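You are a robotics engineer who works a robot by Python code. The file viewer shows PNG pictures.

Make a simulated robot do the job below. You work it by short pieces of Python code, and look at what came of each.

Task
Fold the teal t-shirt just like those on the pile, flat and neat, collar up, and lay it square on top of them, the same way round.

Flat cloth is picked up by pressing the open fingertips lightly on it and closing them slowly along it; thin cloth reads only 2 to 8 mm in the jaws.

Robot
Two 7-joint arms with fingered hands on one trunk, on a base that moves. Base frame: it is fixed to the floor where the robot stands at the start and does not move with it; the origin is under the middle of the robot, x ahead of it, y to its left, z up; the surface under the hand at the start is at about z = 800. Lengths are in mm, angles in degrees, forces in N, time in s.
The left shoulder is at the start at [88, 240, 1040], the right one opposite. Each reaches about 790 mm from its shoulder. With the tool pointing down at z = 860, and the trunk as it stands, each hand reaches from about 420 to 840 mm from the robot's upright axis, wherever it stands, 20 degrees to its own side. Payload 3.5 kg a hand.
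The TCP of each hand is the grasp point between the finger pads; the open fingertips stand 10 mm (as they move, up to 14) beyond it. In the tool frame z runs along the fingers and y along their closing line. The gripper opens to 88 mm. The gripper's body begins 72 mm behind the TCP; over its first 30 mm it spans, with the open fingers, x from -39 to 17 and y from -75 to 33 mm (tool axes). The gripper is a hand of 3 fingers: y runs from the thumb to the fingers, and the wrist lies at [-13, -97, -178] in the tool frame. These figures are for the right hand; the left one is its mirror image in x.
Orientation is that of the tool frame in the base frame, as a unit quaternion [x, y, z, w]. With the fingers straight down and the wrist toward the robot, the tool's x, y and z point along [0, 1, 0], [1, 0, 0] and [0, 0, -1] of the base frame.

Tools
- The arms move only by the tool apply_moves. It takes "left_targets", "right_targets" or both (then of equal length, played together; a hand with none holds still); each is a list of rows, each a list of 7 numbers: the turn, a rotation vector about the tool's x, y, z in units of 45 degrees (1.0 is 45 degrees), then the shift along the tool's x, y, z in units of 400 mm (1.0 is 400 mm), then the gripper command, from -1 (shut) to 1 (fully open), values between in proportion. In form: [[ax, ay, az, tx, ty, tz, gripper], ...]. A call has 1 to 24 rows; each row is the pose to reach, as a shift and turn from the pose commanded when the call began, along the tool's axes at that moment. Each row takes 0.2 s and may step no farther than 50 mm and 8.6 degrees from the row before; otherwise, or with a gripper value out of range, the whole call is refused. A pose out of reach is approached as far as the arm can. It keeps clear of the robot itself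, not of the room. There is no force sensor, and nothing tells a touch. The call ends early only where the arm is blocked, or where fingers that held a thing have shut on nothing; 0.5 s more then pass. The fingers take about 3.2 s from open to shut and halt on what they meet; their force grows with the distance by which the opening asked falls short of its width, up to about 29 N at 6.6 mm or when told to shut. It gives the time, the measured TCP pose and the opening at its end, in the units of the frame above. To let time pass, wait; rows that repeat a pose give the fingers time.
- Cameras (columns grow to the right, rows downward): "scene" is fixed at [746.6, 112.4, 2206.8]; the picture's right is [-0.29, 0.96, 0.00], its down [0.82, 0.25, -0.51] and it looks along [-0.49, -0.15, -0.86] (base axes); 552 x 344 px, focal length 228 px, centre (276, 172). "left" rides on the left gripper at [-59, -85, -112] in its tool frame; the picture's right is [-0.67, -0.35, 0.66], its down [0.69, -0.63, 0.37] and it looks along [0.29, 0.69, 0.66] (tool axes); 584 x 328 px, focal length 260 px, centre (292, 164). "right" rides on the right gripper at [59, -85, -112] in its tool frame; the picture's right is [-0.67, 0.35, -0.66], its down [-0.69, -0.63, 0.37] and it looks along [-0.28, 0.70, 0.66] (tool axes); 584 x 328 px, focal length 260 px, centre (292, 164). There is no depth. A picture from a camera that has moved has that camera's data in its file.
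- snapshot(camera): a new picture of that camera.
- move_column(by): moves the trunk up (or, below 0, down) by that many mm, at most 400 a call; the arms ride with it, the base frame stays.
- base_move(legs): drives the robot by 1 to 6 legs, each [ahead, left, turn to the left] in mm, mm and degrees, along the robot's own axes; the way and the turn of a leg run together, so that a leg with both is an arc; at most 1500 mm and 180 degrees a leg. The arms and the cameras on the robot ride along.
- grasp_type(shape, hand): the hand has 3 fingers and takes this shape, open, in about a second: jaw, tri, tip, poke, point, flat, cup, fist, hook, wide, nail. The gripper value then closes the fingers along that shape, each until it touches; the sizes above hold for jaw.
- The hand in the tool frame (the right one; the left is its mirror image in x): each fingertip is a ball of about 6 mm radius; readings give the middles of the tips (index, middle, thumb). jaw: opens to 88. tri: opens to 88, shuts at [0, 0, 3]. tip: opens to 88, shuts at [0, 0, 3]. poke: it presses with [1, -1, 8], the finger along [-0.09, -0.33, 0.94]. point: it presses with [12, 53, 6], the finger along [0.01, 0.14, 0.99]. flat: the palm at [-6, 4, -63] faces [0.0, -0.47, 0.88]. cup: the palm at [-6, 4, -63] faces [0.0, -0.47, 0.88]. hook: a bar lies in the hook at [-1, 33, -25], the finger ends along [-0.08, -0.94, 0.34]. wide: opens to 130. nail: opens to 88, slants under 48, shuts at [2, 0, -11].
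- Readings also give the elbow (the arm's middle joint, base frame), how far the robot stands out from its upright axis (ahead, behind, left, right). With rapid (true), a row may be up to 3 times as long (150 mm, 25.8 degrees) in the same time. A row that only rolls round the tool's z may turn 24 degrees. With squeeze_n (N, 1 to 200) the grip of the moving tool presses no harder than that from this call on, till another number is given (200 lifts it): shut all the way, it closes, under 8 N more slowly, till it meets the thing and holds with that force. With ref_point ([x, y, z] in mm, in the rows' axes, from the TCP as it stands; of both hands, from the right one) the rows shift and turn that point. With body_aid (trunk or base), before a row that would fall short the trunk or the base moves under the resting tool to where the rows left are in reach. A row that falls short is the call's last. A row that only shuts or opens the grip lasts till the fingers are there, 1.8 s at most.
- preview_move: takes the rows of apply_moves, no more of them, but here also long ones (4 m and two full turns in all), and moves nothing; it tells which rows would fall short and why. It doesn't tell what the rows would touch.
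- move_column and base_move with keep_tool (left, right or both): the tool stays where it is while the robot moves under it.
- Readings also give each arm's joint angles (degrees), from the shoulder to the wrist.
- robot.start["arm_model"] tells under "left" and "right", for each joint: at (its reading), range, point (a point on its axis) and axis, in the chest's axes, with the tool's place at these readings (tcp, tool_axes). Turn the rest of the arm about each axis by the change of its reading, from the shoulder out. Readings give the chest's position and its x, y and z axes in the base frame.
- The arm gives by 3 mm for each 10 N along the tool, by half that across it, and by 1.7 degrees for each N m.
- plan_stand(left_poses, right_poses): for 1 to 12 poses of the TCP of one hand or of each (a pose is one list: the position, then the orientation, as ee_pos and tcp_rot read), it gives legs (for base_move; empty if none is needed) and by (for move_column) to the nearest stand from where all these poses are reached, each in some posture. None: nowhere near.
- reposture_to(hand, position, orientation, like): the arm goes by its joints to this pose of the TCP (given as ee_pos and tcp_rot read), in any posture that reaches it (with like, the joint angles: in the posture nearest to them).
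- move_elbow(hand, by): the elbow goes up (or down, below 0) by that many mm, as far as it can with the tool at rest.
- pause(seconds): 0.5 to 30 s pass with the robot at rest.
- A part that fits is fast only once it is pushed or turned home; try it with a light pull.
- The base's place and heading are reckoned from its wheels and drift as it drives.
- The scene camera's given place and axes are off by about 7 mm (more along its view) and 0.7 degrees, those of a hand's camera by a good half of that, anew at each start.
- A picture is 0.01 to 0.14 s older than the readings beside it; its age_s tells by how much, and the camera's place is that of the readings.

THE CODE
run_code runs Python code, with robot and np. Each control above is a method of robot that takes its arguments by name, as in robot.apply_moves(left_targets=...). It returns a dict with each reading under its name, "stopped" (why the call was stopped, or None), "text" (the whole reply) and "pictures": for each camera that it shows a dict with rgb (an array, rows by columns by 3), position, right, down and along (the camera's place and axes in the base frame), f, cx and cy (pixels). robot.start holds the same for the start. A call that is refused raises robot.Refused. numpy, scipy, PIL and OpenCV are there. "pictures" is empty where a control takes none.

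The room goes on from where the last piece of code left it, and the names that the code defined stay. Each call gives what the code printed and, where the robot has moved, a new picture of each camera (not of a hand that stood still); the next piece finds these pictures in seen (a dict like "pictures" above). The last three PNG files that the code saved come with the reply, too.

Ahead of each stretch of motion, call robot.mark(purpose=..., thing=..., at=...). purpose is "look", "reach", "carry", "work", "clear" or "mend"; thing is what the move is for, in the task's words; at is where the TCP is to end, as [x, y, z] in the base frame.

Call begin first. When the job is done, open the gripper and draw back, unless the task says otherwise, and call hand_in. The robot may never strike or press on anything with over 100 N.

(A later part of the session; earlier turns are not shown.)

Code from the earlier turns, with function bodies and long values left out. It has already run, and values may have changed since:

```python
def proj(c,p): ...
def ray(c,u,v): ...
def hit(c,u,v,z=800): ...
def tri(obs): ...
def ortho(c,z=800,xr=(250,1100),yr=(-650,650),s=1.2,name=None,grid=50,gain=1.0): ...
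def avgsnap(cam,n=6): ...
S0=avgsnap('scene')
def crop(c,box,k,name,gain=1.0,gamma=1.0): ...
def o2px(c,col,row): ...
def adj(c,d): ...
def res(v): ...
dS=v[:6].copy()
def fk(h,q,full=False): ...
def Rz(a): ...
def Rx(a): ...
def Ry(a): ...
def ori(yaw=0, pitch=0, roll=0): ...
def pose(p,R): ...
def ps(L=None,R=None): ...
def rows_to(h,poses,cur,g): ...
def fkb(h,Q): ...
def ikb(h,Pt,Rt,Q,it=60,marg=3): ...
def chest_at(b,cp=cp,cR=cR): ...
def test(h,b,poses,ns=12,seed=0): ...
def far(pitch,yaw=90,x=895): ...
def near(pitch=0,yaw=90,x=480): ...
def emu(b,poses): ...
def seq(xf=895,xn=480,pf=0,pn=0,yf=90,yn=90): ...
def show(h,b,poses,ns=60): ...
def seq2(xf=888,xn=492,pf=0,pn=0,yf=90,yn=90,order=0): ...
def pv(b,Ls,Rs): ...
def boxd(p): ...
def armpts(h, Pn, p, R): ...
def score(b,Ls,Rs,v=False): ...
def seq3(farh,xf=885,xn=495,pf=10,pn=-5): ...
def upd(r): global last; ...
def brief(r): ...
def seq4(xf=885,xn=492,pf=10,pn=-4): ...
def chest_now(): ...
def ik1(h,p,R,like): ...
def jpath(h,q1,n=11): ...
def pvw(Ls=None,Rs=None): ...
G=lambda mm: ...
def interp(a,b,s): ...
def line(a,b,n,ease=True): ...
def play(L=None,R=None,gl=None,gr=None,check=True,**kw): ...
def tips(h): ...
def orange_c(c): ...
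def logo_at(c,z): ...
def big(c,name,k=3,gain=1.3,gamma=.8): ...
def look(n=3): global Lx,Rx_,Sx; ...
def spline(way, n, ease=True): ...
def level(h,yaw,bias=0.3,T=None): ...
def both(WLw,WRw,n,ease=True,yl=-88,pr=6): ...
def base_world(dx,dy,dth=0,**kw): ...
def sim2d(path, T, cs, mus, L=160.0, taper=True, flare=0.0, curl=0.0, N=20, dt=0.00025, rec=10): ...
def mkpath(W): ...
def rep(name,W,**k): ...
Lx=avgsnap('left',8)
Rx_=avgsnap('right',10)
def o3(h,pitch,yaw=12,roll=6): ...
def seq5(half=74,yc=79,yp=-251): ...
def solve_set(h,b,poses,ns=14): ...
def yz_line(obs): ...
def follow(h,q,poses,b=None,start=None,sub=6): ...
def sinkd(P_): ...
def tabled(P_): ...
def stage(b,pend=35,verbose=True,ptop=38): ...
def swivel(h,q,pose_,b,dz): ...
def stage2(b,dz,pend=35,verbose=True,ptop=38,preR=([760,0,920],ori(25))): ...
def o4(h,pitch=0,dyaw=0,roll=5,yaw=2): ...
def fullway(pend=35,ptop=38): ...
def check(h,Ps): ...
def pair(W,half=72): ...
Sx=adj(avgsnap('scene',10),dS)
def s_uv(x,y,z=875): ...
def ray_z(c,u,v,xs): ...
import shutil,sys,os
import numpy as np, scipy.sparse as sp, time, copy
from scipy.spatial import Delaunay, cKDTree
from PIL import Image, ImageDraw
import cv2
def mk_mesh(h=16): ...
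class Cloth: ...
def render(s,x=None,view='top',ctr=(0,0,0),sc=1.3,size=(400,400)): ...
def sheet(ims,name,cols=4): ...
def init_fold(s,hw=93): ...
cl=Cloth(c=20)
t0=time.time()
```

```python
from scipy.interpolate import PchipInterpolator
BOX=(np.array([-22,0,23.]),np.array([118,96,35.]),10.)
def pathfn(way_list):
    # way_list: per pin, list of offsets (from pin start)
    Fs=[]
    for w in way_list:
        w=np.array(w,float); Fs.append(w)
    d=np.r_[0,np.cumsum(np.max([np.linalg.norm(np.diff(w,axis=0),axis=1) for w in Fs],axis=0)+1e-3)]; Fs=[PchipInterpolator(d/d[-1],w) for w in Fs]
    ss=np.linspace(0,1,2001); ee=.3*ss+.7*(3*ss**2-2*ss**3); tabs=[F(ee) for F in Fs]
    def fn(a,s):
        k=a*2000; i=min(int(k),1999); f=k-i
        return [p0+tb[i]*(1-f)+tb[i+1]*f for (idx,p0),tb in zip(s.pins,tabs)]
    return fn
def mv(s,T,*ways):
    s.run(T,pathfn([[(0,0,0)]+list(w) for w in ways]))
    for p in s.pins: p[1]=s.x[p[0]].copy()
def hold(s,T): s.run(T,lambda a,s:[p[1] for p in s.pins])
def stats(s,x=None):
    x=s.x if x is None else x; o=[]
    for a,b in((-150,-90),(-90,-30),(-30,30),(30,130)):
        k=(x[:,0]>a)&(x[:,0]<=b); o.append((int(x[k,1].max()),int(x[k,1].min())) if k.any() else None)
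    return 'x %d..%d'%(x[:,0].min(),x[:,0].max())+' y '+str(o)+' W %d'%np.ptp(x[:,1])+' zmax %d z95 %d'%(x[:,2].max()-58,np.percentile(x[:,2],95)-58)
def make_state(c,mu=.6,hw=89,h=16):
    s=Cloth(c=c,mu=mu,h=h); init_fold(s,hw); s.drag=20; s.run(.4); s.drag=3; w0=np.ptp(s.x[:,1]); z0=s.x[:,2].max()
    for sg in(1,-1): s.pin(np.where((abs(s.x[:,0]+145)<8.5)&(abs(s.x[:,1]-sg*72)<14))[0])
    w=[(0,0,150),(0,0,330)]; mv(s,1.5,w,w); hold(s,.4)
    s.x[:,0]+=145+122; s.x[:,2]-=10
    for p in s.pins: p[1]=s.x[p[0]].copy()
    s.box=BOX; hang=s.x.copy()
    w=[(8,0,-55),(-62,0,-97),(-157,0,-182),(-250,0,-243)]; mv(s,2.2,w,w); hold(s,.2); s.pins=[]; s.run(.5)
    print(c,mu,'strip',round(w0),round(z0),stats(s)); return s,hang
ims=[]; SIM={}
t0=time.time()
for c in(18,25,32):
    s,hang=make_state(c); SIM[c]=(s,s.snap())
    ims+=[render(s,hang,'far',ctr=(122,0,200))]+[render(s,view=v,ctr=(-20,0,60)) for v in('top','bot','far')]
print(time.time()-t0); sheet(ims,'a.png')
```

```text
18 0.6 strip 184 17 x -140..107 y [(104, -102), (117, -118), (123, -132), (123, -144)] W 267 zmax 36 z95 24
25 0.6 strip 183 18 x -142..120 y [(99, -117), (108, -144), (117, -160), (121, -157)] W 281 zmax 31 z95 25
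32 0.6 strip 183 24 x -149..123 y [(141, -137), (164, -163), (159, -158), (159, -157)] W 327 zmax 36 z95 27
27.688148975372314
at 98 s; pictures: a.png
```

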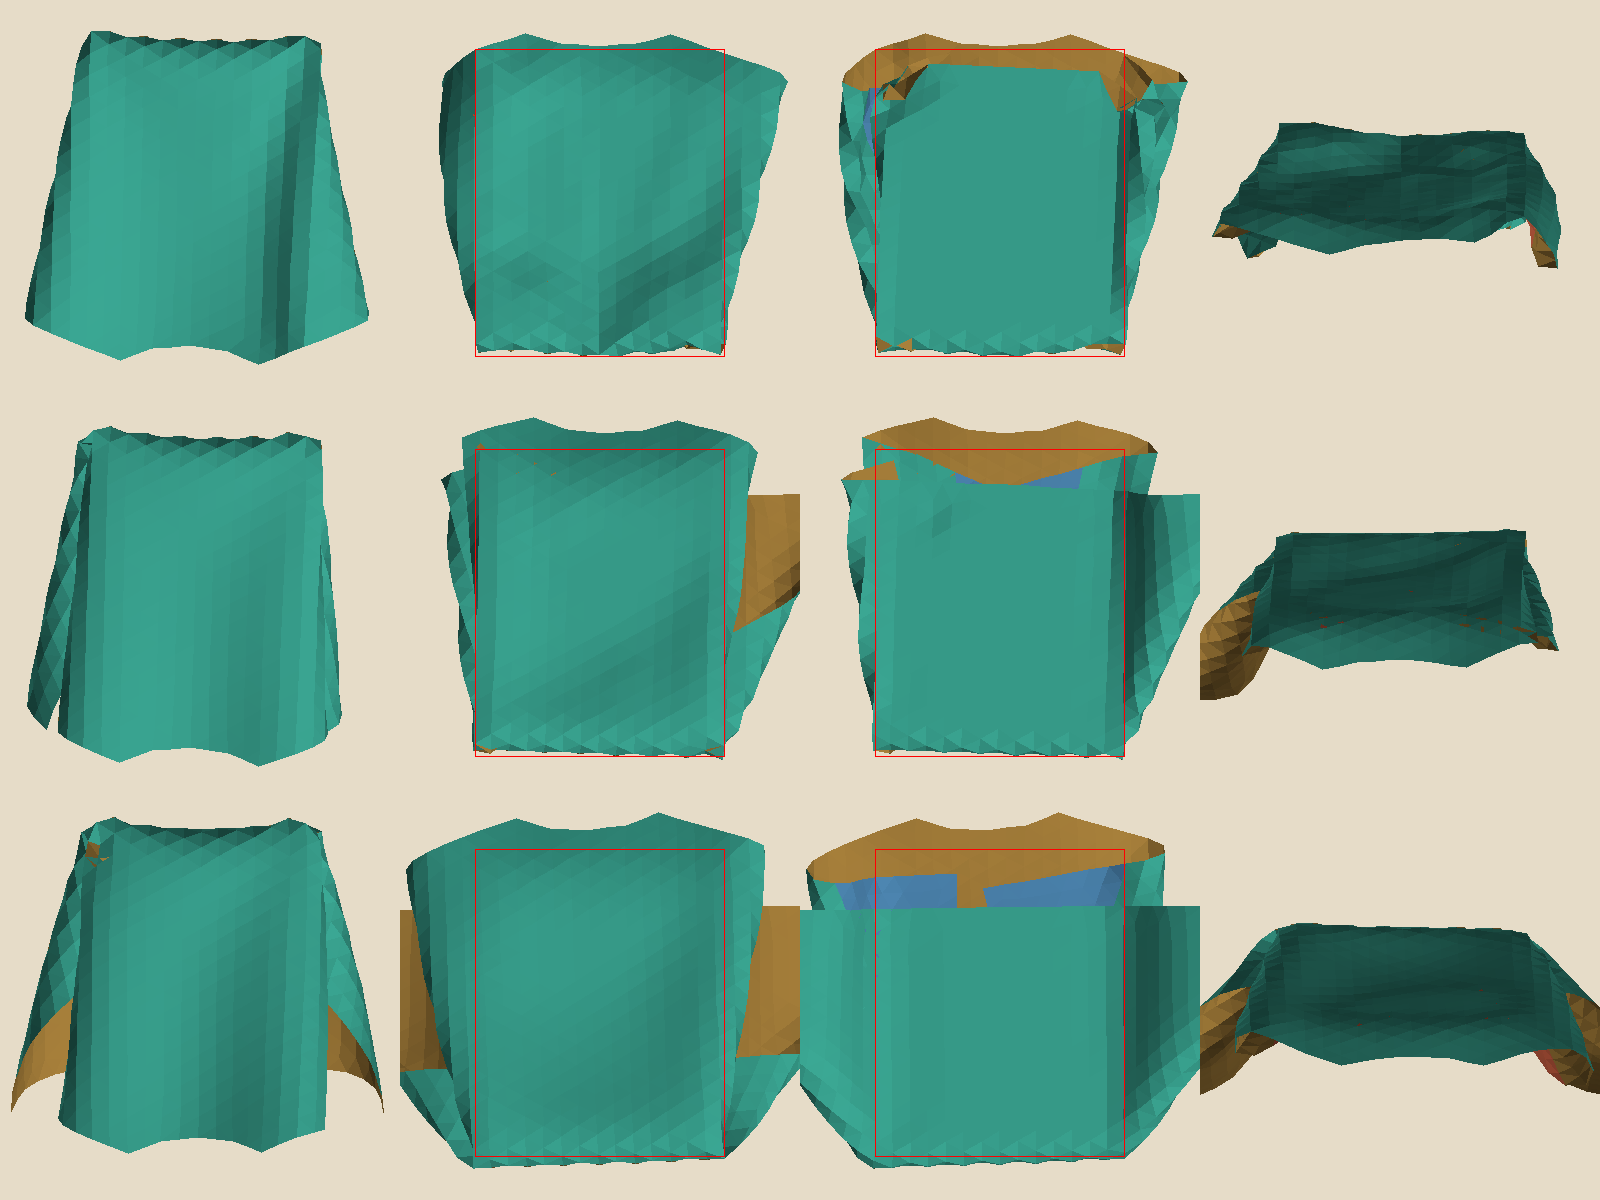

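```python
def init_full(s,hwL=(88,116),hwR=(88,116),order=1):
    U=s.U; x=np.zeros((s.n,3)); H=13
    for k,(u,v) in enumerate(U):
        sg=1 if v>=0 else -1; a=abs(v); hw=hwL if sg>0 else hwR
        r=(H-(2 if sg*order>0 else 7.5))/2
        if u>-145:
            ang=np.arctan((hw[1]-hw[0])/230)*min(1,(u+145)/45)
        else: ang=0
        d=np.array([np.cos(ang),np.sin(ang)]); nn=np.array([-d[1],d[0]]); o=np.array([-145,hw[0]-r]); p=np.array([u,a])-o; al=p@d; q=p@nn
        if q<=0: z=H
        elif q<=np.pi*r: th=q/r; q,z=r*np.sin(th),H-r+r*np.cos(th)
        else: q,z=-(q-np.pi*r),H-2*r
        P=o+al*d+q*nn; x[k]=(P[0],sg*P[1],z)
    # half fold under, about axis at z=-1.5
    R0=9.; u0=-145+np.pi*R0/2; q=u0-x[:,0]; rr=x[:,2]+1.; y=x.copy()
    k=(q>0)&(q<np.pi*R0); th=q[k]/R0; y[k,0]=u0-rr[k]*np.sin(th); y[k,2]=rr[k]*np.cos(th)-1
    k=q>=np.pi*R0; y[k,0]=u0+(q[k]-np.pi*R0); y[k,2]=-rr[k]-1
    y[:,2]+=58+17.5; s.x=y; s.v[:]=0; s.box=BOX; s.pins=[]
ims=[]; SIM={}
t0=time.time()
for c,mu in((14,.6),(18,.8),(23,.8)):
    s=Cloth(c=c,mu=mu,mug=mu); init_full(s); s.drag=25; s.run(.6); s.drag=3; s.run(.4); SIM[c]=(s,s.snap()); print(c,stats(s))
    ims+=[render(s,view=v,ctr=(-20,0,60)) for v in('top','bot','far','side')]
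print(time.time()-t0); sheet(ims,'a.png')
```

```text
14 x -138..109 y [(96, -93), (105, -94), (113, -99), (116, -101)] W 218 zmax 32 z95 21
18 x -138..112 y [(97, -85), (109, -93), (113, -96), (115, -103)] W 218 zmax 28 z95 21
23 x -138..113 y [(95, -84), (106, -94), (112, -99), (120, -106)] W 226 zmax 31 z95 24
8.311170101165771
at 98 s; pictures: a.png
```

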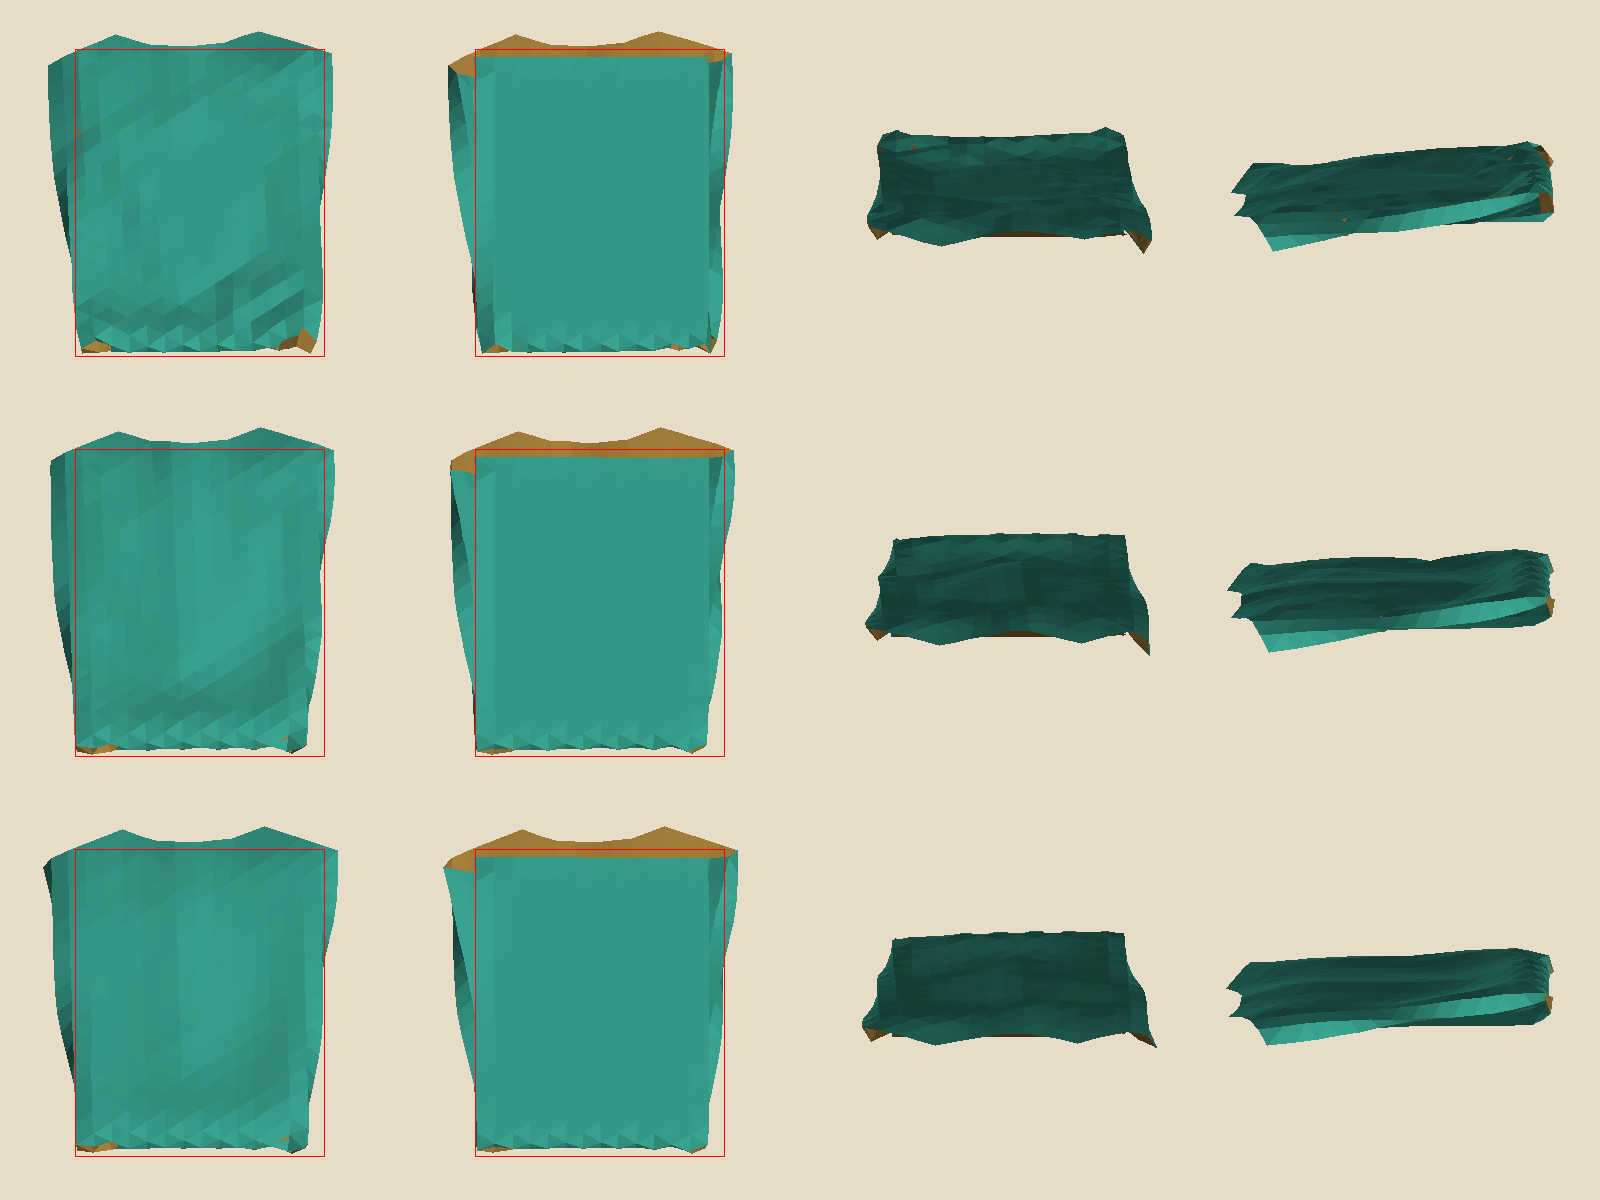

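```python
SIM={}; ims=[]
for c,mu in((20,.7),(30,.9)):
    s=Cloth(c=c,mu=mu,mug=mu); init_full(s,(88,119),(88,123)); s.drag=25; s.run(.6); s.drag=3; s.run(.4); SIM[c]=(s,s.snap()); print(c,stats(s))
def pick(s,u,v,r=13,layers='top'):
    i0=np.argmin(np.linalg.norm(s.U-[u,v],axis=1))
    if layers=='top': return np.where(np.linalg.norm(s.U-[u,v],axis=1)<r)[0]
    return np.where((np.linalg.norm(s.x[:,:2]-s.x[i0,:2],axis=1)<r)&(s.U[:,0]>-145))[0]
def trial(c,u,v,way,T=2.,layers='top'):
    s,st=SIM[c]; s.load(st)
    for sg in(1,-1): s.pin(pick(s,u,sg*v,layers=layers))
    way=np.array(way,float); mv(s,T,way,way*[1,-1,1]); hold(s,.1); s.pins=[]; s.run(.4)
    return s
t0=time.time()
tests={'A collar up100':(92,55,[(-25,0,100),(-70,0,70),(-50,0,15),(0,0,5)],'top'),
 'B collar up170':(92,55,[(-30,0,100),(-110,0,170),(-110,0,90),(-60,0,25),(0,0,5)],'top'),
 'C shoulder up100':(75,90,[(-25,0,100),(-60,-25,70),(-45,-25,15),(0,0,5)],'top'),
 'D shoulder all':(70,95,[(-15,-10,70),(-50,-35,50),(-45,-35,10),(0,-10,5)],'all')}
for c in SIM:
    s,st=SIM[c]; s.load(st); row=[[render(s,view=v,ctr=(-20,0,60),sc=1.05,size=(320,300))] for v in('top','far')]
    for k,(u,v,w,l) in tests.items():
        s=trial(c,u,v,w,layers=l); print(c,k,stats(s))
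        for r_,vw in zip(row,('top','far')): r_.append(render(s,view=vw,ctr=(-20,0,60),sc=1.05,size=(320,300)))
    ims+=row[0]+row[1]
print(time.time()-t0); sheet(ims,'a.png',5)
```

```text
20 x -138..111 y [(96, -88), (109, -95), (111, -106), (121, -113)] W 234 zmax 29 z95 21
30 x -139..106 y [(95, -83), (105, -93), (112, -104), (122, -116)] W 238 zmax 38 z95 31
20 A collar up100 x -135..110 y [(98, -83), (109, -89), (115, -91), (121, -94)] W 215 zmax 32 z95 24
20 B collar up170 x -140..107 y [(100, -85), (113, -88), (120, -90), (124, -95)] W 219 zmax 32 z95 24
20 C shoulder up100 x -136..114 y [(96, -87), (108, -94), (110, -105), (114, -115)] W 229 zmax 30 z95 22
20 D shoulder all x -124..115 y [(96, -82), (108, -96), (109, -102), (107, -103)] W 213 zmax 43 z95 29
30 A collar up100 x -141..104 y [(95, -83), (105, -93), (112, -107), (121, -115)] W 237 zmax 37 z95 30
30 B collar up170 x -141..104 y [(101, -84), (114, -102), (129, -115), (134, -123)] W 258 zmax 38 z95 31
30 C shoulder up100 x -141..104 y [(99, -83), (108, -95), (120, -109), (129, -122)] W 252 zmax 37 z95 30
30 D shoulder all x -141..105 y [(98, -83), (108, -92), (120, -103), (127, -113)] W 240 zmax 37 z95 31
53.74302077293396
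at 98 s; pictures: a.png
```

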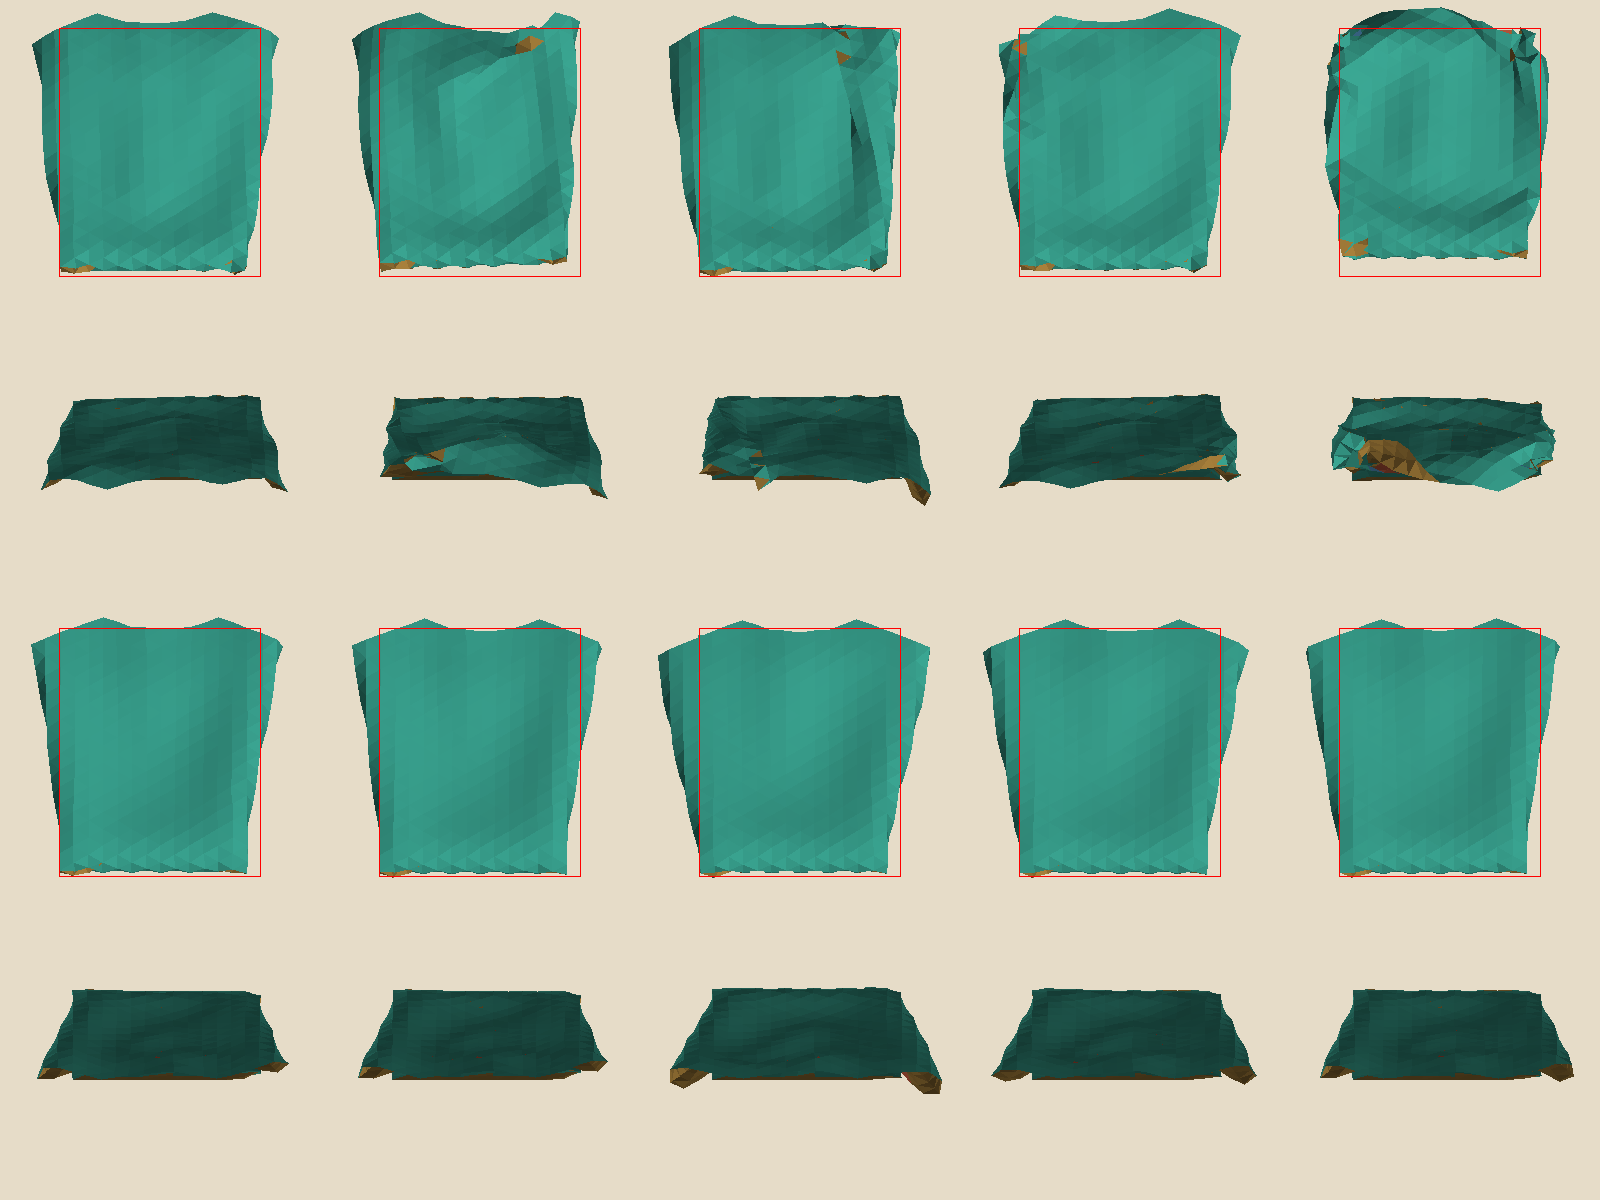

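```python
from scipy.spatial.transform import Rotation as Rot_
def mvr(s,T,*ways):
    # ways: rows (dx,dy,dz,rx,ry,rz) about each pin's centre
    Fs=[np.array([(0,)*6]+[tuple(r)+(0,)*(6-len(r)) for r in w],float) for w in ways]
    d=np.r_[0,np.cumsum(np.max([np.linalg.norm(np.diff(w,axis=0)*[1,1,1,.5,.5,.5],axis=1) for w in Fs],axis=0)+1e-3)]
    ss=np.linspace(0,1,401); ee=.3*ss+.7*(3*ss**2-2*ss**3); tabs=[]
    for w,(idx,p0) in zip(Fs,s.pins):
        tb=PchipInterpolator(d/d[-1],w)(ee); c=p0.mean(0); R=Rot_.from_rotvec(np.radians(tb[:,3:])).as_matrix()
        tabs.append(c+tb[:,None,:3]+np.einsum('tij,nj->tni',R,p0-c))
    def fn(a,s):
        k=a*400;i=min(int(k),399);f=k-i; return [tb[i]*(1-f)+tb[i+1]*f for tb in tabs]
    s.run(T,fn)
    for p in s.pins: p[1]=s.x[p[0]].copy()
def edge_pick(s,x0,sg,r=16,inset=12):
    k=(abs(s.x[:,0]-x0)<10)&(s.U[:,0]>-145)&(s.U[:,1]*sg>0); ye=(s.x[k,1]*sg).max()
    return np.where((np.linalg.norm(s.x[:,:2]-[x0,sg*(ye-inset)],axis=1)<r)&(s.U[:,0]>-145)&(abs(s.U[:,1])<200)&(s.U[:,1]*sg>0))[0]
MIR=np.array([1,-1,1,-1,1,-1])
def padw(w): return np.array([tuple(r)+(0,)*(6-len(r)) for r in w],float)
def both(s,x0,w,T=1.,**k):
    for sg in(1,-1): s.pin(edge_pick(s,x0,sg,**k))
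    w=padw(w); mvr(s,T,w,w*MIR); hold(s,.1); s.pins=[]; s.run(.4)
def one(s,x0,sg,w,T=1.,**k):
    s.pin(edge_pick(s,x0,sg,**k)); w=padw(w); mvr(s,T,w if sg>0 else w*MIR); hold(s,.1); s.pins=[]; s.run(.4)
SIM={}
for c,mu in((25,.6),(30,.9)):
    s=Cloth(c=c,mu=mu,mug=max(mu,.8)); init_full(s,(88,117),(88,122)); s.drag=25; s.run(.6); s.drag=3; s.run(.4); SIM[c]=(s,s.snap()); print(c,stats(s))
def battery(tests,views=('top','far')):
    ims=[]
    for c in SIM:
        s,st=SIM[c]; s.load(st); row=[[render(s,view=v,ctr=(-20,0,60),sc=1.05,size=(320,300))] for v in views]
        for k,f in tests.items():
            s.load(st); f(s); print(c,k,stats(s))
            for r_,vw in zip(row,views): r_.append(render(s,view=vw,ctr=(-20,0,60),sc=1.05,size=(320,300)))
        for r_ in row: ims+=r_
    sheet(ims,'a.png',len(tests)+1)
t0=time.time()
battery({'E both push':lambda s:both(s,35,[(-3,-20,5),(-7,-40,5)]),
 'F seq push':lambda s:(one(s,35,-1,[(-3,-20,5),(-7,-40,5)]),one(s,35,1,[(-3,-20,5),(-7,-45,5)])),
 'G both push+roll':lambda s:both(s,35,[(-3,-20,15,-30),(-7,-40,5,-80)]),
 'H both push far':lambda s:both(s,35,[(-3,-30,10),(-15,-65,10),(-5,-30,3)],T=1.5)})
print(time.time()-t0)
```

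```text
25 x -137..113 y [(95, -87), (106, -94), (111, -105), (122, -116)] W 238 zmax 32 z95 25
30 x -139..104 y [(95, -83), (103, -93), (110, -107), (122, -117)] W 239 zmax 37 z95 32
25 E both push x -138..113 y [(96, -83), (99, -85), (104, -87), (108, -93)] W 202 zmax 33 z95 27
25 F seq push x -153..98 y [(105, -83), (116, -83), (119, -83), (123, -83)] W 207 zmax 35 z95 27
25 G both push+roll x -140..112 y [(95, -83), (96, -83), (96, -83), (99, -83)] W 183 zmax 40 z95 32
25 H both push far x -138..111 y [(95, -83), (96, -88), (96, -93), (99, -102)] W 201 zmax 34 z95 28
30 E both push x -143..101 y [(95, -83), (97, -83), (102, -88), (109, -91)] W 201 zmax 36 z95 31
30 F seq push x -163..89 y [(119, -82), (139, -83), (153, -83), (136, -82)] W 236 zmax 39 z95 30
30 G both push+roll x -142..99 y [(95, -83), (95, -84), (96, -90), (96, -95)] W 191 zmax 37 z95 33
30 H both push far x -143..98 y [(95, -83), (95, -87), (98, -92), (105, -95)] W 200 zmax 37 z95 31
43.637651205062866
at 98 s; pictures: a.png
```

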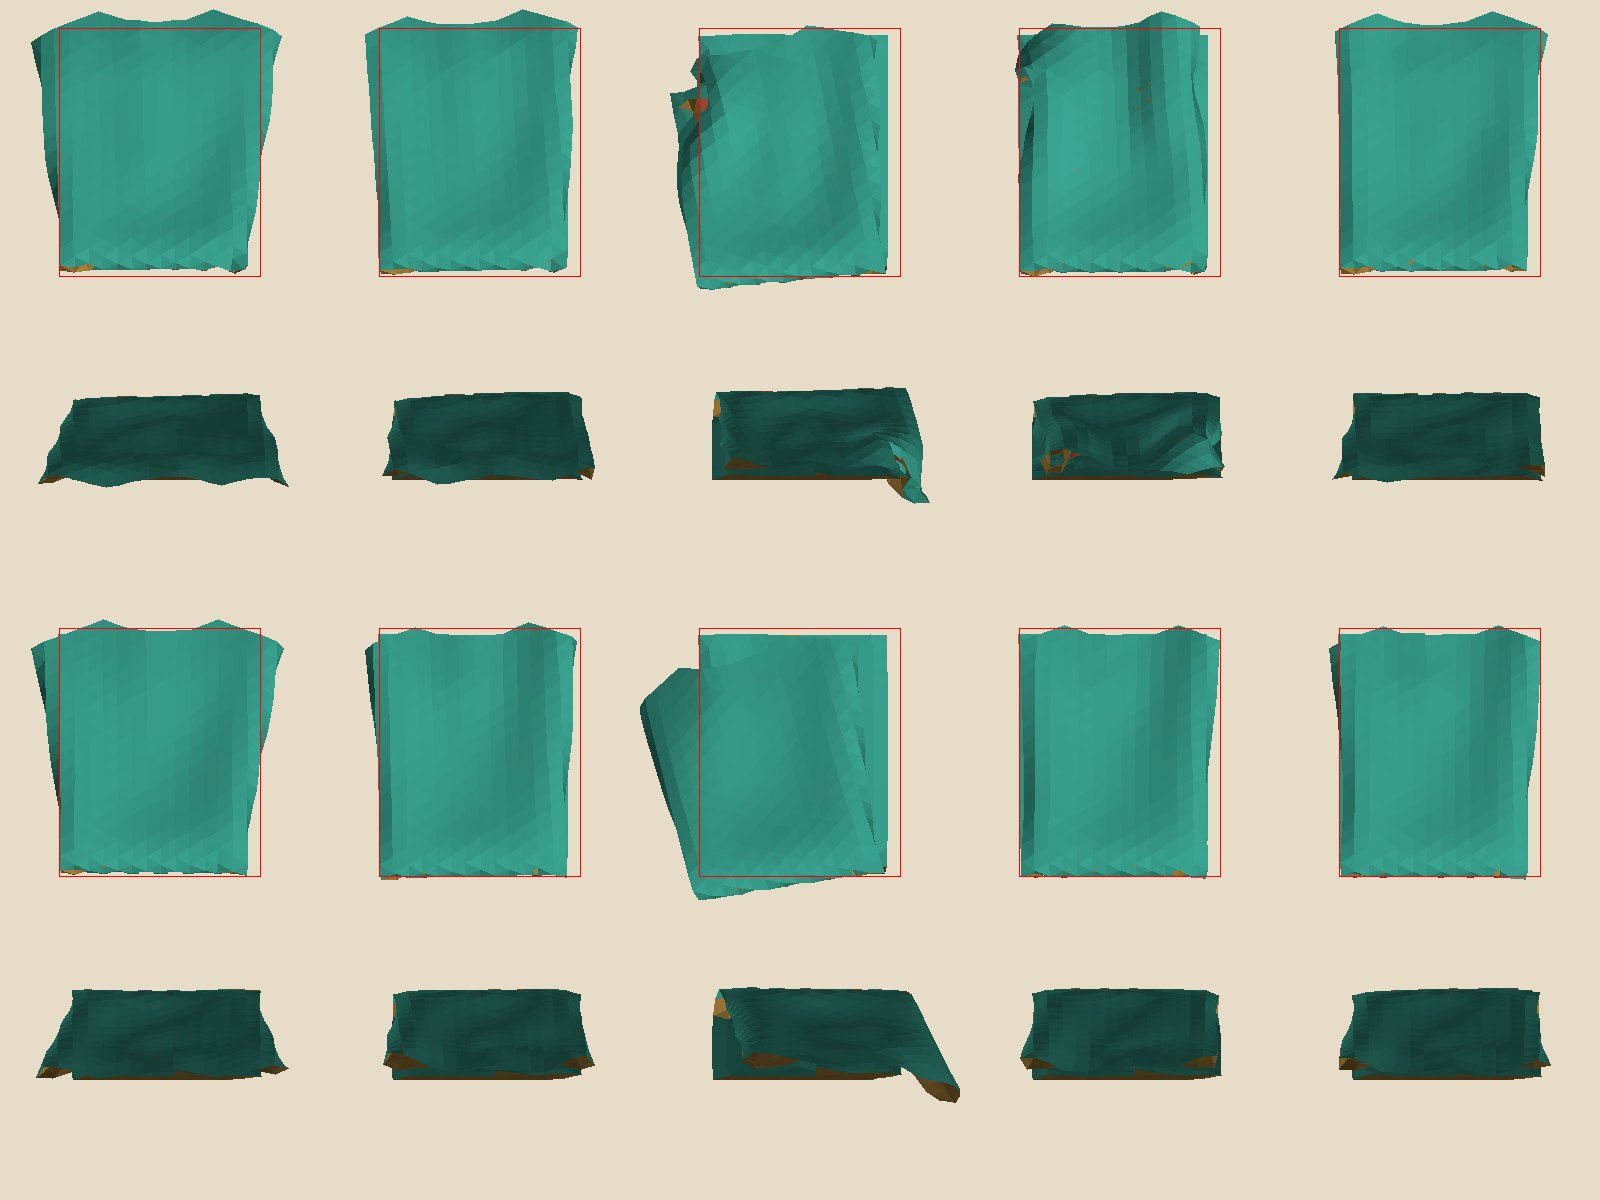

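```python
def run2(s,T,caps,muf=1.0):
    # caps(a)-> (A,B,r) arrays of capsule ends
    dt=s.dt; ns=int(T/dt); m=s.m[:,None]; m0=np.median(s.m); kc=m0*.03/dt**2; dot=lambda a,b:np.einsum('ij,ij->i',a,b)
    if not hasattr(s,'SA'):
        nt=len(s.T); s.SA=sp.vstack([sp.eye(s.n),abs(s.D)*.5,sp.csr_matrix((np.full(3*nt,1/3),(np.repeat(np.arange(nt),3),s.T.ravel())),shape=(nt,s.n))]).tocsr()
    for it in range(ns):
        if it%30==0: s.broad()
        if it%6==0:
            s.narrow(); A,B,r=caps(it/ns); A2,B2,_=caps(min(1,(it+6)/ns)); Vc=(A2-A)/(6*dt)
            P=s.SA@s.x; ii=[];nn=[];oo=[];vv=[]
            for a,b,rr,vc in zip(A,B,r,Vc):
                d=b-a; t=np.clip((P-a)@d/(d@d),0,1); q=a+t[:,None]*d; e=P-q; l=np.sqrt(dot(e,e)); k=np.where(l<rr+s.th/2+2)[0]
                n_=e[k]/l[k,None]; ii.append(k); nn.append(n_); oo.append(dot(q[k],n_)+rr+s.th/2); vv.append(np.tile(vc,(len(k),1)))
            ii=np.concatenate(ii); FN=np.vstack(nn); FO=np.concatenate(oo); FV=np.vstack(vv); FC=s.SA[ii]; FCT=FC.T.tocsr(); fvn=dot(FV,FN)
        x,v=s.x,s.v
        e=s.D@x; l=np.sqrt(dot(e,e)); e/=l[:,None]; st=l-s.L
        f=-(s.DT@(e*(s.ks*(np.where(st>0,st,.25*st)+.6*dt*dot(s.D@v,e)))[:,None]))-s.Q@(x+v*.002)
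        f[:,2]-=9810*s.w; f-=s.drag*m*v
        if len(s.N):
            pen=s.th-dot(s.C@x,s.N); rv=s.C@v; vn=dot(rv,s.N)
            fn_=np.maximum(kc*(pen-1.5*dt*vn),0)*(pen>0); vt=rv-vn[:,None]*s.N; sp_=np.sqrt(dot(vt,vt))+1e-9
            f+=s.CT@(s.N*fn_[:,None]-vt*np.minimum(s.mu*fn_/sp_,.09*m0/dt)[:,None])
        if len(ii):
            pen=FO+fvn*dt*(it%6)-dot(FC@x,FN); rv=FC@v-FV; vn=dot(rv,FN)
            fn_=np.maximum(kc*(pen-1.5*dt*vn),0)*(pen>0); vt=rv-vn[:,None]*FN; sp_=np.sqrt(dot(vt,vt))+1e-9
            f+=FCT@(FN*fn_[:,None]-vt*np.minimum(muf*fn_/sp_,.09*m0/dt)[:,None])
        v+=dt*f/m
        d,N=s.ground(x); vn=dot(v,N); j=np.maximum(-np.where(d<0,.2*d,d)/dt-vn,0); vt=v-vn[:,None]*N; sp_=np.sqrt(dot(vt,vt))+1e-9
        v+=N*j[:,None]-vt*np.minimum(s.mug*j/sp_,1)[:,None]
        x+=dt*v
def push(s,xs,way,lean=0,T=1.8,yoff=None,yc=None,peek=None):
    # xs: x of the tips; way: rows (dx,|y| of tip centre, z of tip centre above pile top)
    way=np.array(way,float); d=np.r_[0,np.cumsum(np.linalg.norm(np.diff(way,axis=0),axis=1))]; tb=PchipInterpolator(d/d[-1],way)(np.linspace(0,1,2001))
    yoff=np.zeros(len(xs)) if yoff is None else yoff
    yc=3 if yc is None else yc
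    def caps(a):
        k=a*2000;i=min(int(k),1999);f=k-i; w=tb[i]*(1-f)+tb[i+1]*f
        A=np.array([(x+w[0],yc+sg*(w[1]+yo),58+w[2]) for sg in(1,-1) for x,yo in zip(xs,yoff)])
        B=A+np.array([(0,sg*60*np.sin(np.radians(lean)),60*np.cos(np.radians(lean))) for sg in(1,-1) for x in xs])
        return A,B,np.full(len(A),7.)
    run2(s,T,caps); s.run(.4)
t0=time.time()
battery({'I 1 tip z14':lambda s:push(s,[35],[(0,128,14),(0,85,14),(0,110,16),(0,130,40)]),
 'J 2 tips z14':lambda s:push(s,[-10,55],[(0,130,14),(0,85,14),(0,110,16),(0,130,40)]),
 'K 2 tips z20 far':lambda s:push(s,[-10,55],[(0,130,12),(0,105,16),(0,72,22),(0,110,22),(0,130,40)]),
 'L 2 tips lean20':lambda s:push(s,[-10,55],[(0,130,12),(0,105,14),(0,78,18),(0,110,18),(0,130,40)],lean=20)})
print(time.time()-t0)
```

```text
25 I 1 tip z14 x -137..115 y [(97, -86), (112, -91), (116, -101), (129, -113)] W 243 zmax 31 z95 24
25 J 2 tips z14 x -138..115 y [(97, -86), (112, -92), (117, -101), (129, -113)] W 242 zmax 31 z95 25
25 K 2 tips z20 far x -137..115 y [(97, -86), (109, -92), (116, -102), (129, -114)] W 243 zmax 31 z95 24
25 L 2 tips lean20 x -136..115 y [(96, -87), (108, -93), (115, -104), (128, -116)] W 244 zmax 31 z95 24
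30 I 1 tip z14 x -150..106 y [(107, -83), (123, -83), (136, -83), (142, -82)] W 226 zmax 40 z95 30
30 J 2 tips z14 x -143..110 y [(94, -90), (95, -109), (95, -123), (96, -133)] W 229 zmax 38 z95 31
30 K 2 tips z20 far x -142..99 y [(95, -86), (101, -97), (109, -111), (119, -123)] W 243 zmax 38 z95 31
30 L 2 tips lean20 x -143..103 y [(94, -88), (96, -102), (102, -117), (110, -128)] W 238 zmax 38 z95 31
54.78200030326843
at 98 s; pictures: a.png
```

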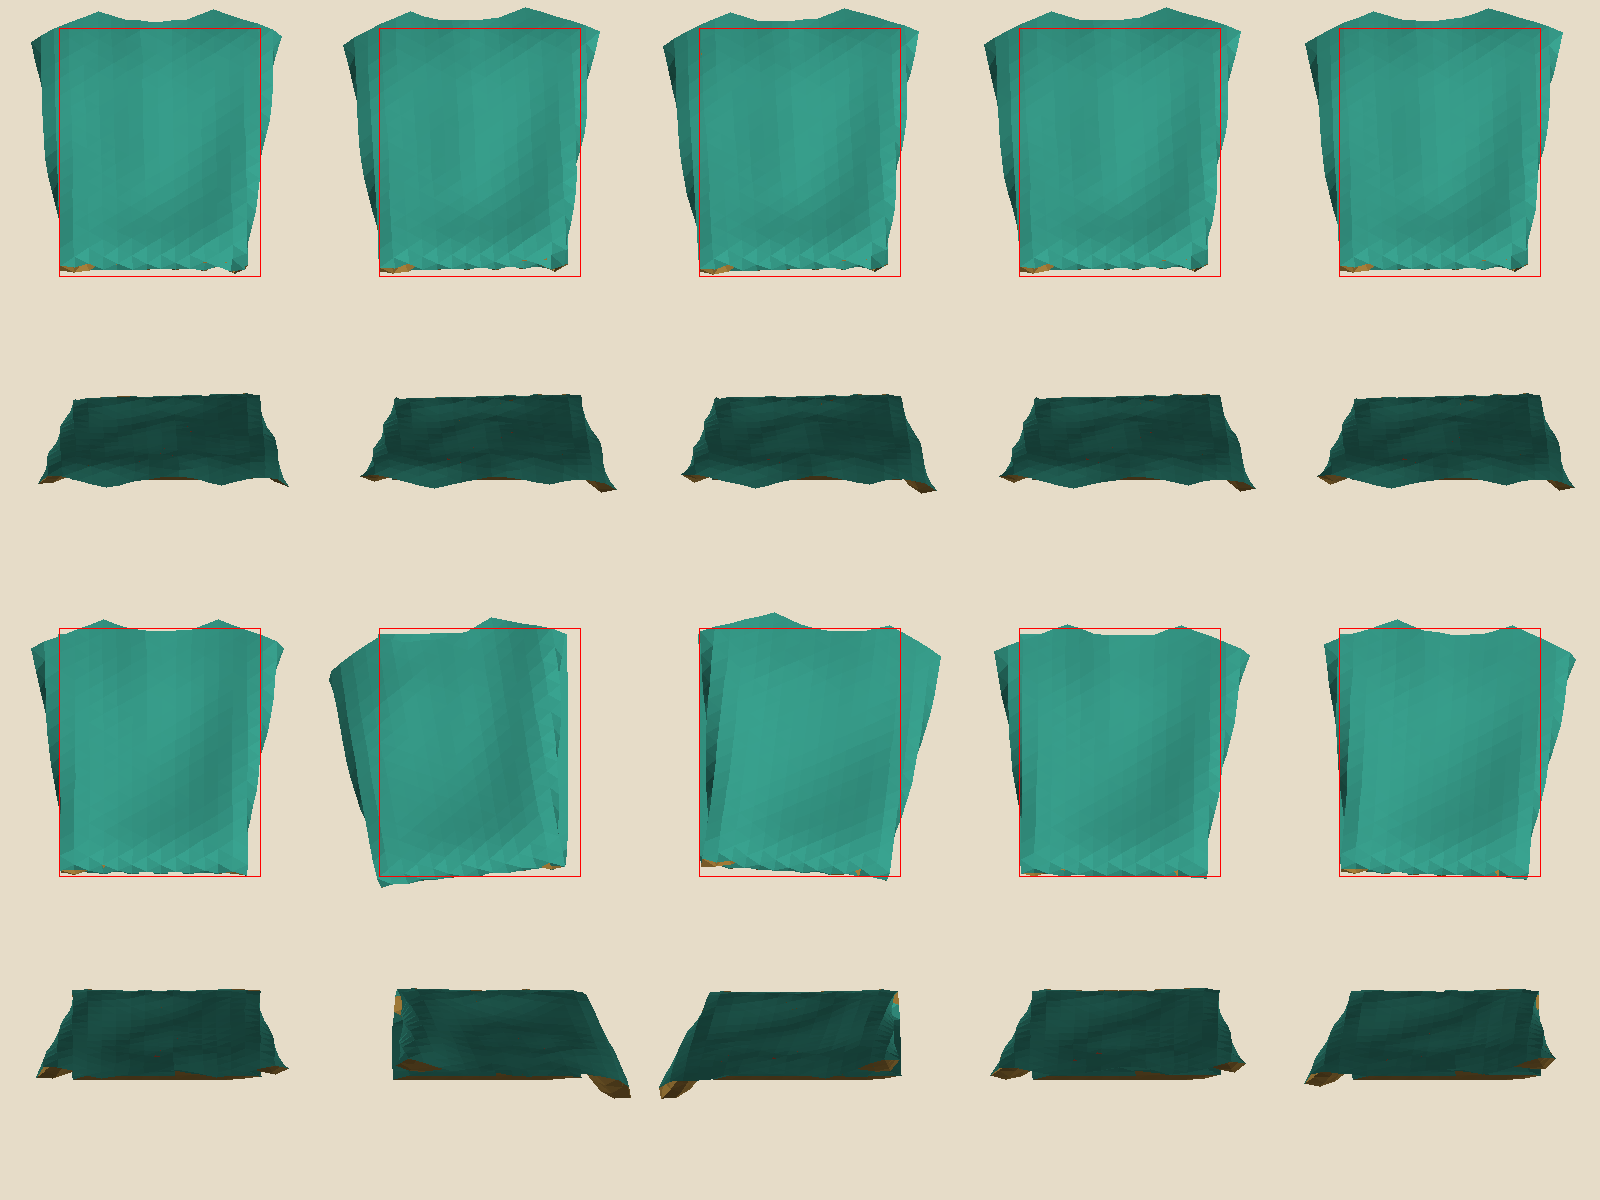

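```python
def section(s,x0,x=None,sc=1.1,size=(320,110),zc=75):
    x=s.x if x is None else x; I=Image.new('RGB',size,(255,255,255)); D=ImageDraw.Draw(I)
    P=lambda y,z:(size[0]/2-y*sc,size[1]/2+15-(z-zc)*sc)
    D.rectangle([P(96,58),P(-96,0)],outline=(200,0,0))
    for t,tr in enumerate(s.T):
        X=x[tr]; d=X[:,0]-x0
        if d.min()<0<d.max():
            pts=[X[i]+(X[j]-X[i])*d[i]/(d[i]-d[j]) for i,j in((0,1),(1,2),(2,0)) if d[i]*d[j]<0]
            col=(120,120,120) if s.TU[t,0]<-145 else ((0,0,255) if s.TU[t,1]>0 else (0,150,0))
            if len(pts)==2: D.line([P(p[1],p[2]) for p in pts],fill=col,width=2)
    return I
def panel(s):
    I=Image.new('RGB',(320,520)); I.paste(render(s,view='top',ctr=(-20,0,60),sc=1.05,size=(320,300)),(0,0)); I.paste(section(s,50),(0,300)); I.paste(section(s,-10),(0,410)); return I
def battery(tests):
    ims=[]
    for c in SIM:
        s,st=SIM[c]; s.load(st); ims.append(panel(s))
        for k,f in tests.items():
            s.load(st); f(s); print(c,k,stats(s)); ims.append(panel(s))
    sheet(ims,'a.png',len(tests)+1)
SIM={}
for c,mu,th in((27,.6,4.5),(33,.9,4.5)):
    s=Cloth(c=c,mu=mu,mug=max(mu,.8),th=th); init_full(s,(91,117),(93,122)); s.drag=25; s.run(.6); s.drag=3; s.run(.4); SIM[c]=(s,s.snap()); print(c,stats(s))
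t0=time.time()
battery({'I 1 tip':lambda s:push(s,[35],[(0,130,0),(0,108,5),(0,82,12),(0,110,14),(0,135,20)]),
 'J 2 tips':lambda s:push(s,[-10,55],[(0,135,0),(0,108,5),(0,82,12),(0,110,14),(0,135,20)]),
 'K 2 tips far':lambda s:push(s,[-10,55],[(0,135,0),(0,108,5),(0,90,14),(0,68,20),(0,110,18),(0,135,20)]),
 'L 2 tips lean20':lambda s:push(s,[-10,55],[(0,135,0),(0,108,5),(0,90,12),(0,72,16),(0,110,16),(0,135,20)],lean=20)})
print(time.time()-t0)
```

```text
27 x -140..104 y [(95, -96), (102, -105), (107, -111), (115, -123)] W 239 zmax 38 z95 31
33 x -139..104 y [(95, -96), (99, -103), (103, -110), (113, -122)] W 236 zmax 44 z95 37
27 I 1 tip x -138..106 y [(95, -96), (103, -103), (110, -107), (114, -120)] W 234 zmax 38 z95 31
27 J 2 tips x -144..96 y [(95, -95), (100, -98), (109, -105), (112, -107)] W 220 zmax 36 z95 30
27 K 2 tips far x -141..111 y [(100, -95), (108, -95), (121, -96), (129, -97)] W 226 zmax 37 z95 31
27 L 2 tips lean20 x -142..100 y [(95, -96), (100, -102), (107, -109), (109, -114)] W 223 zmax 38 z95 31
33 I 1 tip x -139..104 y [(95, -95), (100, -95), (108, -100), (112, -105)] W 217 zmax 43 z95 37
33 J 2 tips x -140..101 y [(96, -95), (100, -96), (107, -102), (112, -105)] W 218 zmax 43 z95 37
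33 K 2 tips far x -142..97 y [(95, -96), (98, -96), (105, -103), (110, -106)] W 217 zmax 43 z95 37
33 L 2 tips lean20 x -141..100 y [(96, -95), (100, -96), (108, -102), (114, -107)] W 221 zmax 43 z95 37
51.452733755111694
at 98 s; pictures: a.png
```

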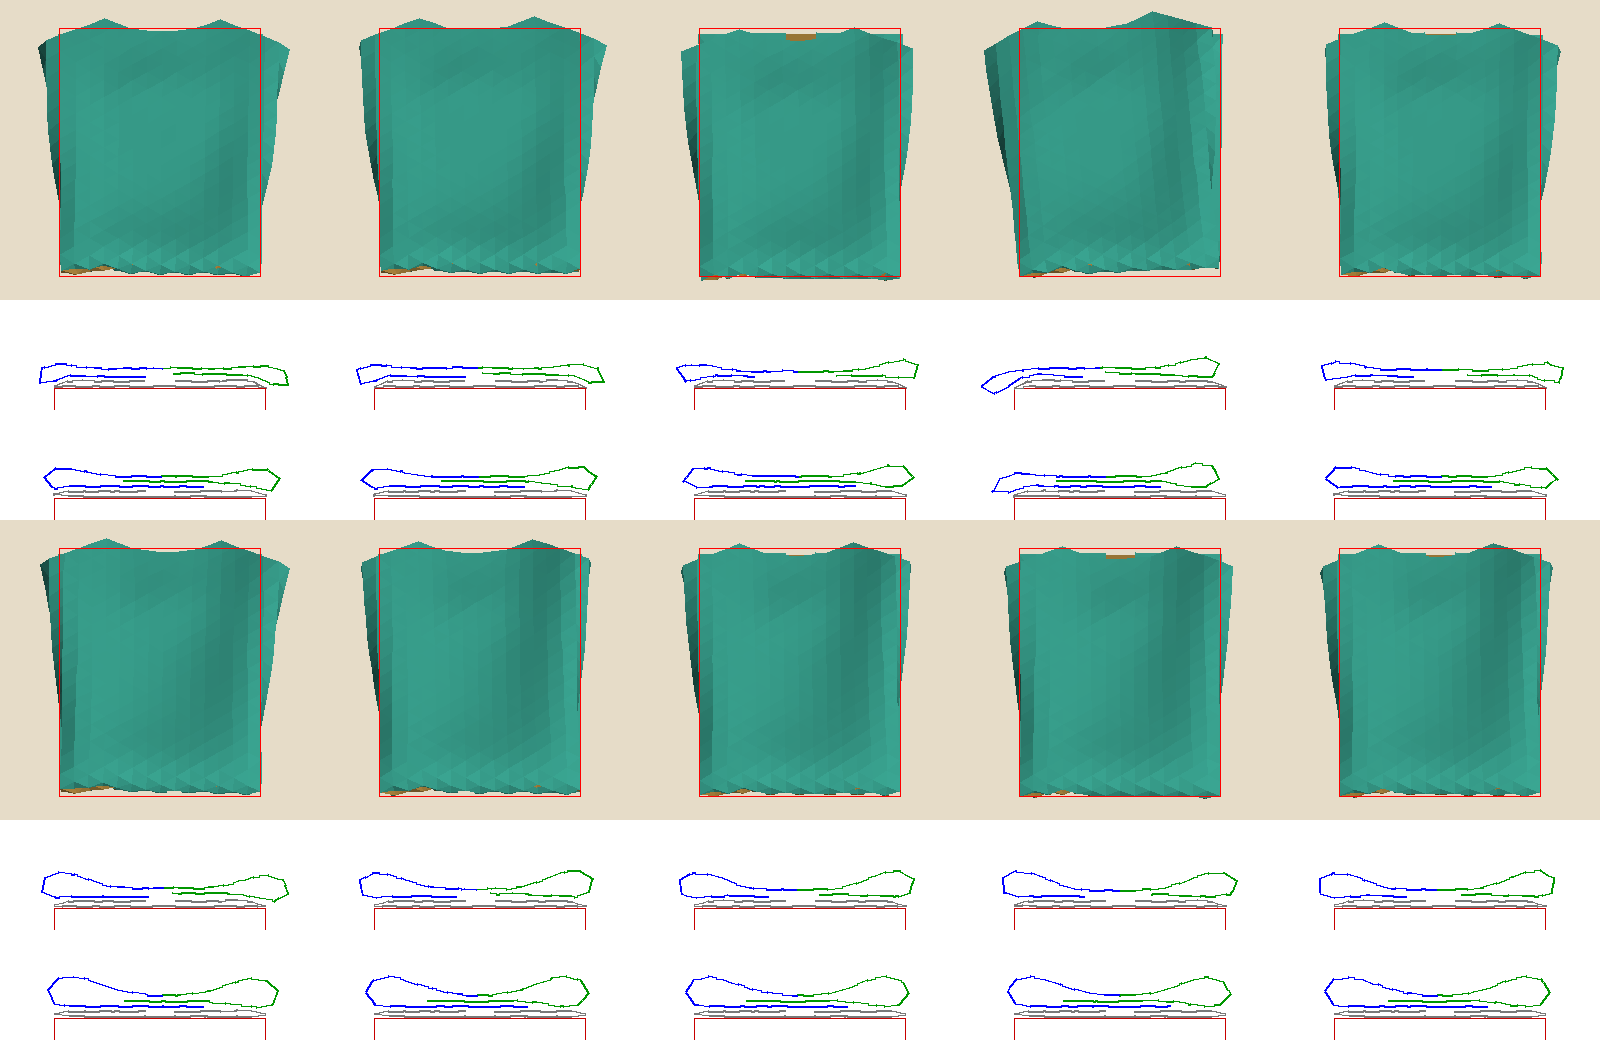

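```python
def pushseq(s,xs,way,lean=0,v=70,yc=0,muf=1.):
    way=np.array(way,float); out=[]
    for w0,w1 in zip(way,way[1:]):
        def caps(a):
            w=w0+(w1-w0)*a
            A=np.array([(x+w[0],yc+sg*w[1],58+w[2]) for sg in(1,-1) for x in xs])
            B=A+np.array([(0,sg*60*np.sin(np.radians(lean)),60*np.cos(np.radians(lean))) for sg in(1,-1) for x in xs])
            return A,B,np.full(len(A),7.)
        run2(s,max(.12,np.linalg.norm(w1-w0)/v),caps,muf); I=Image.new('RGB',(320,240))
        for j,x in enumerate((xs[-1],xs[0])):
            J=section(s,x+w1[0],size=(320,120),zc=85); D=ImageDraw.Draw(J); A,B,_=caps(1)
            for a,b in zip(A,B): D.line([(160-a[1]*1.1,75-(a[2]-85)*1.1),(160-b[1]*1.1,75-(b[2]-85)*1.1)],fill=(255,120,0),width=3)
            I.paste(J,(0,120*j))
        out.append(I)
    s.run(.4); return out
ims=[]
for c in SIM:
    for lean,zz in((0,11),(35,11)):
        s,st=SIM[c]; s.load(st)
        ims+=pushseq(s,[-10,45],[(0,135,0),(0,105,6),(0,85,zz),(0,65,zz),(0,90,zz),(0,135,zz)],lean=lean); print(c,lean,stats(s))
sheet(ims,'a.png',5)
```

```text
27 0 x -145..104 y [(99, -95), (109, -96), (119, -96), (127, -97)] W 224 zmax 36 z95 30
27 35 x -143..97 y [(95, -96), (101, -103), (107, -109), (112, -117)] W 230 zmax 37 z95 31
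33 0 x -140..101 y [(95, -96), (96, -96), (103, -104), (106, -107)] W 213 zmax 43 z95 37
33 35 x -140..101 y [(95, -96), (97, -100), (103, -107), (108, -115)] W 224 zmax 44 z95 37
at 98 s; pictures: a.png
```

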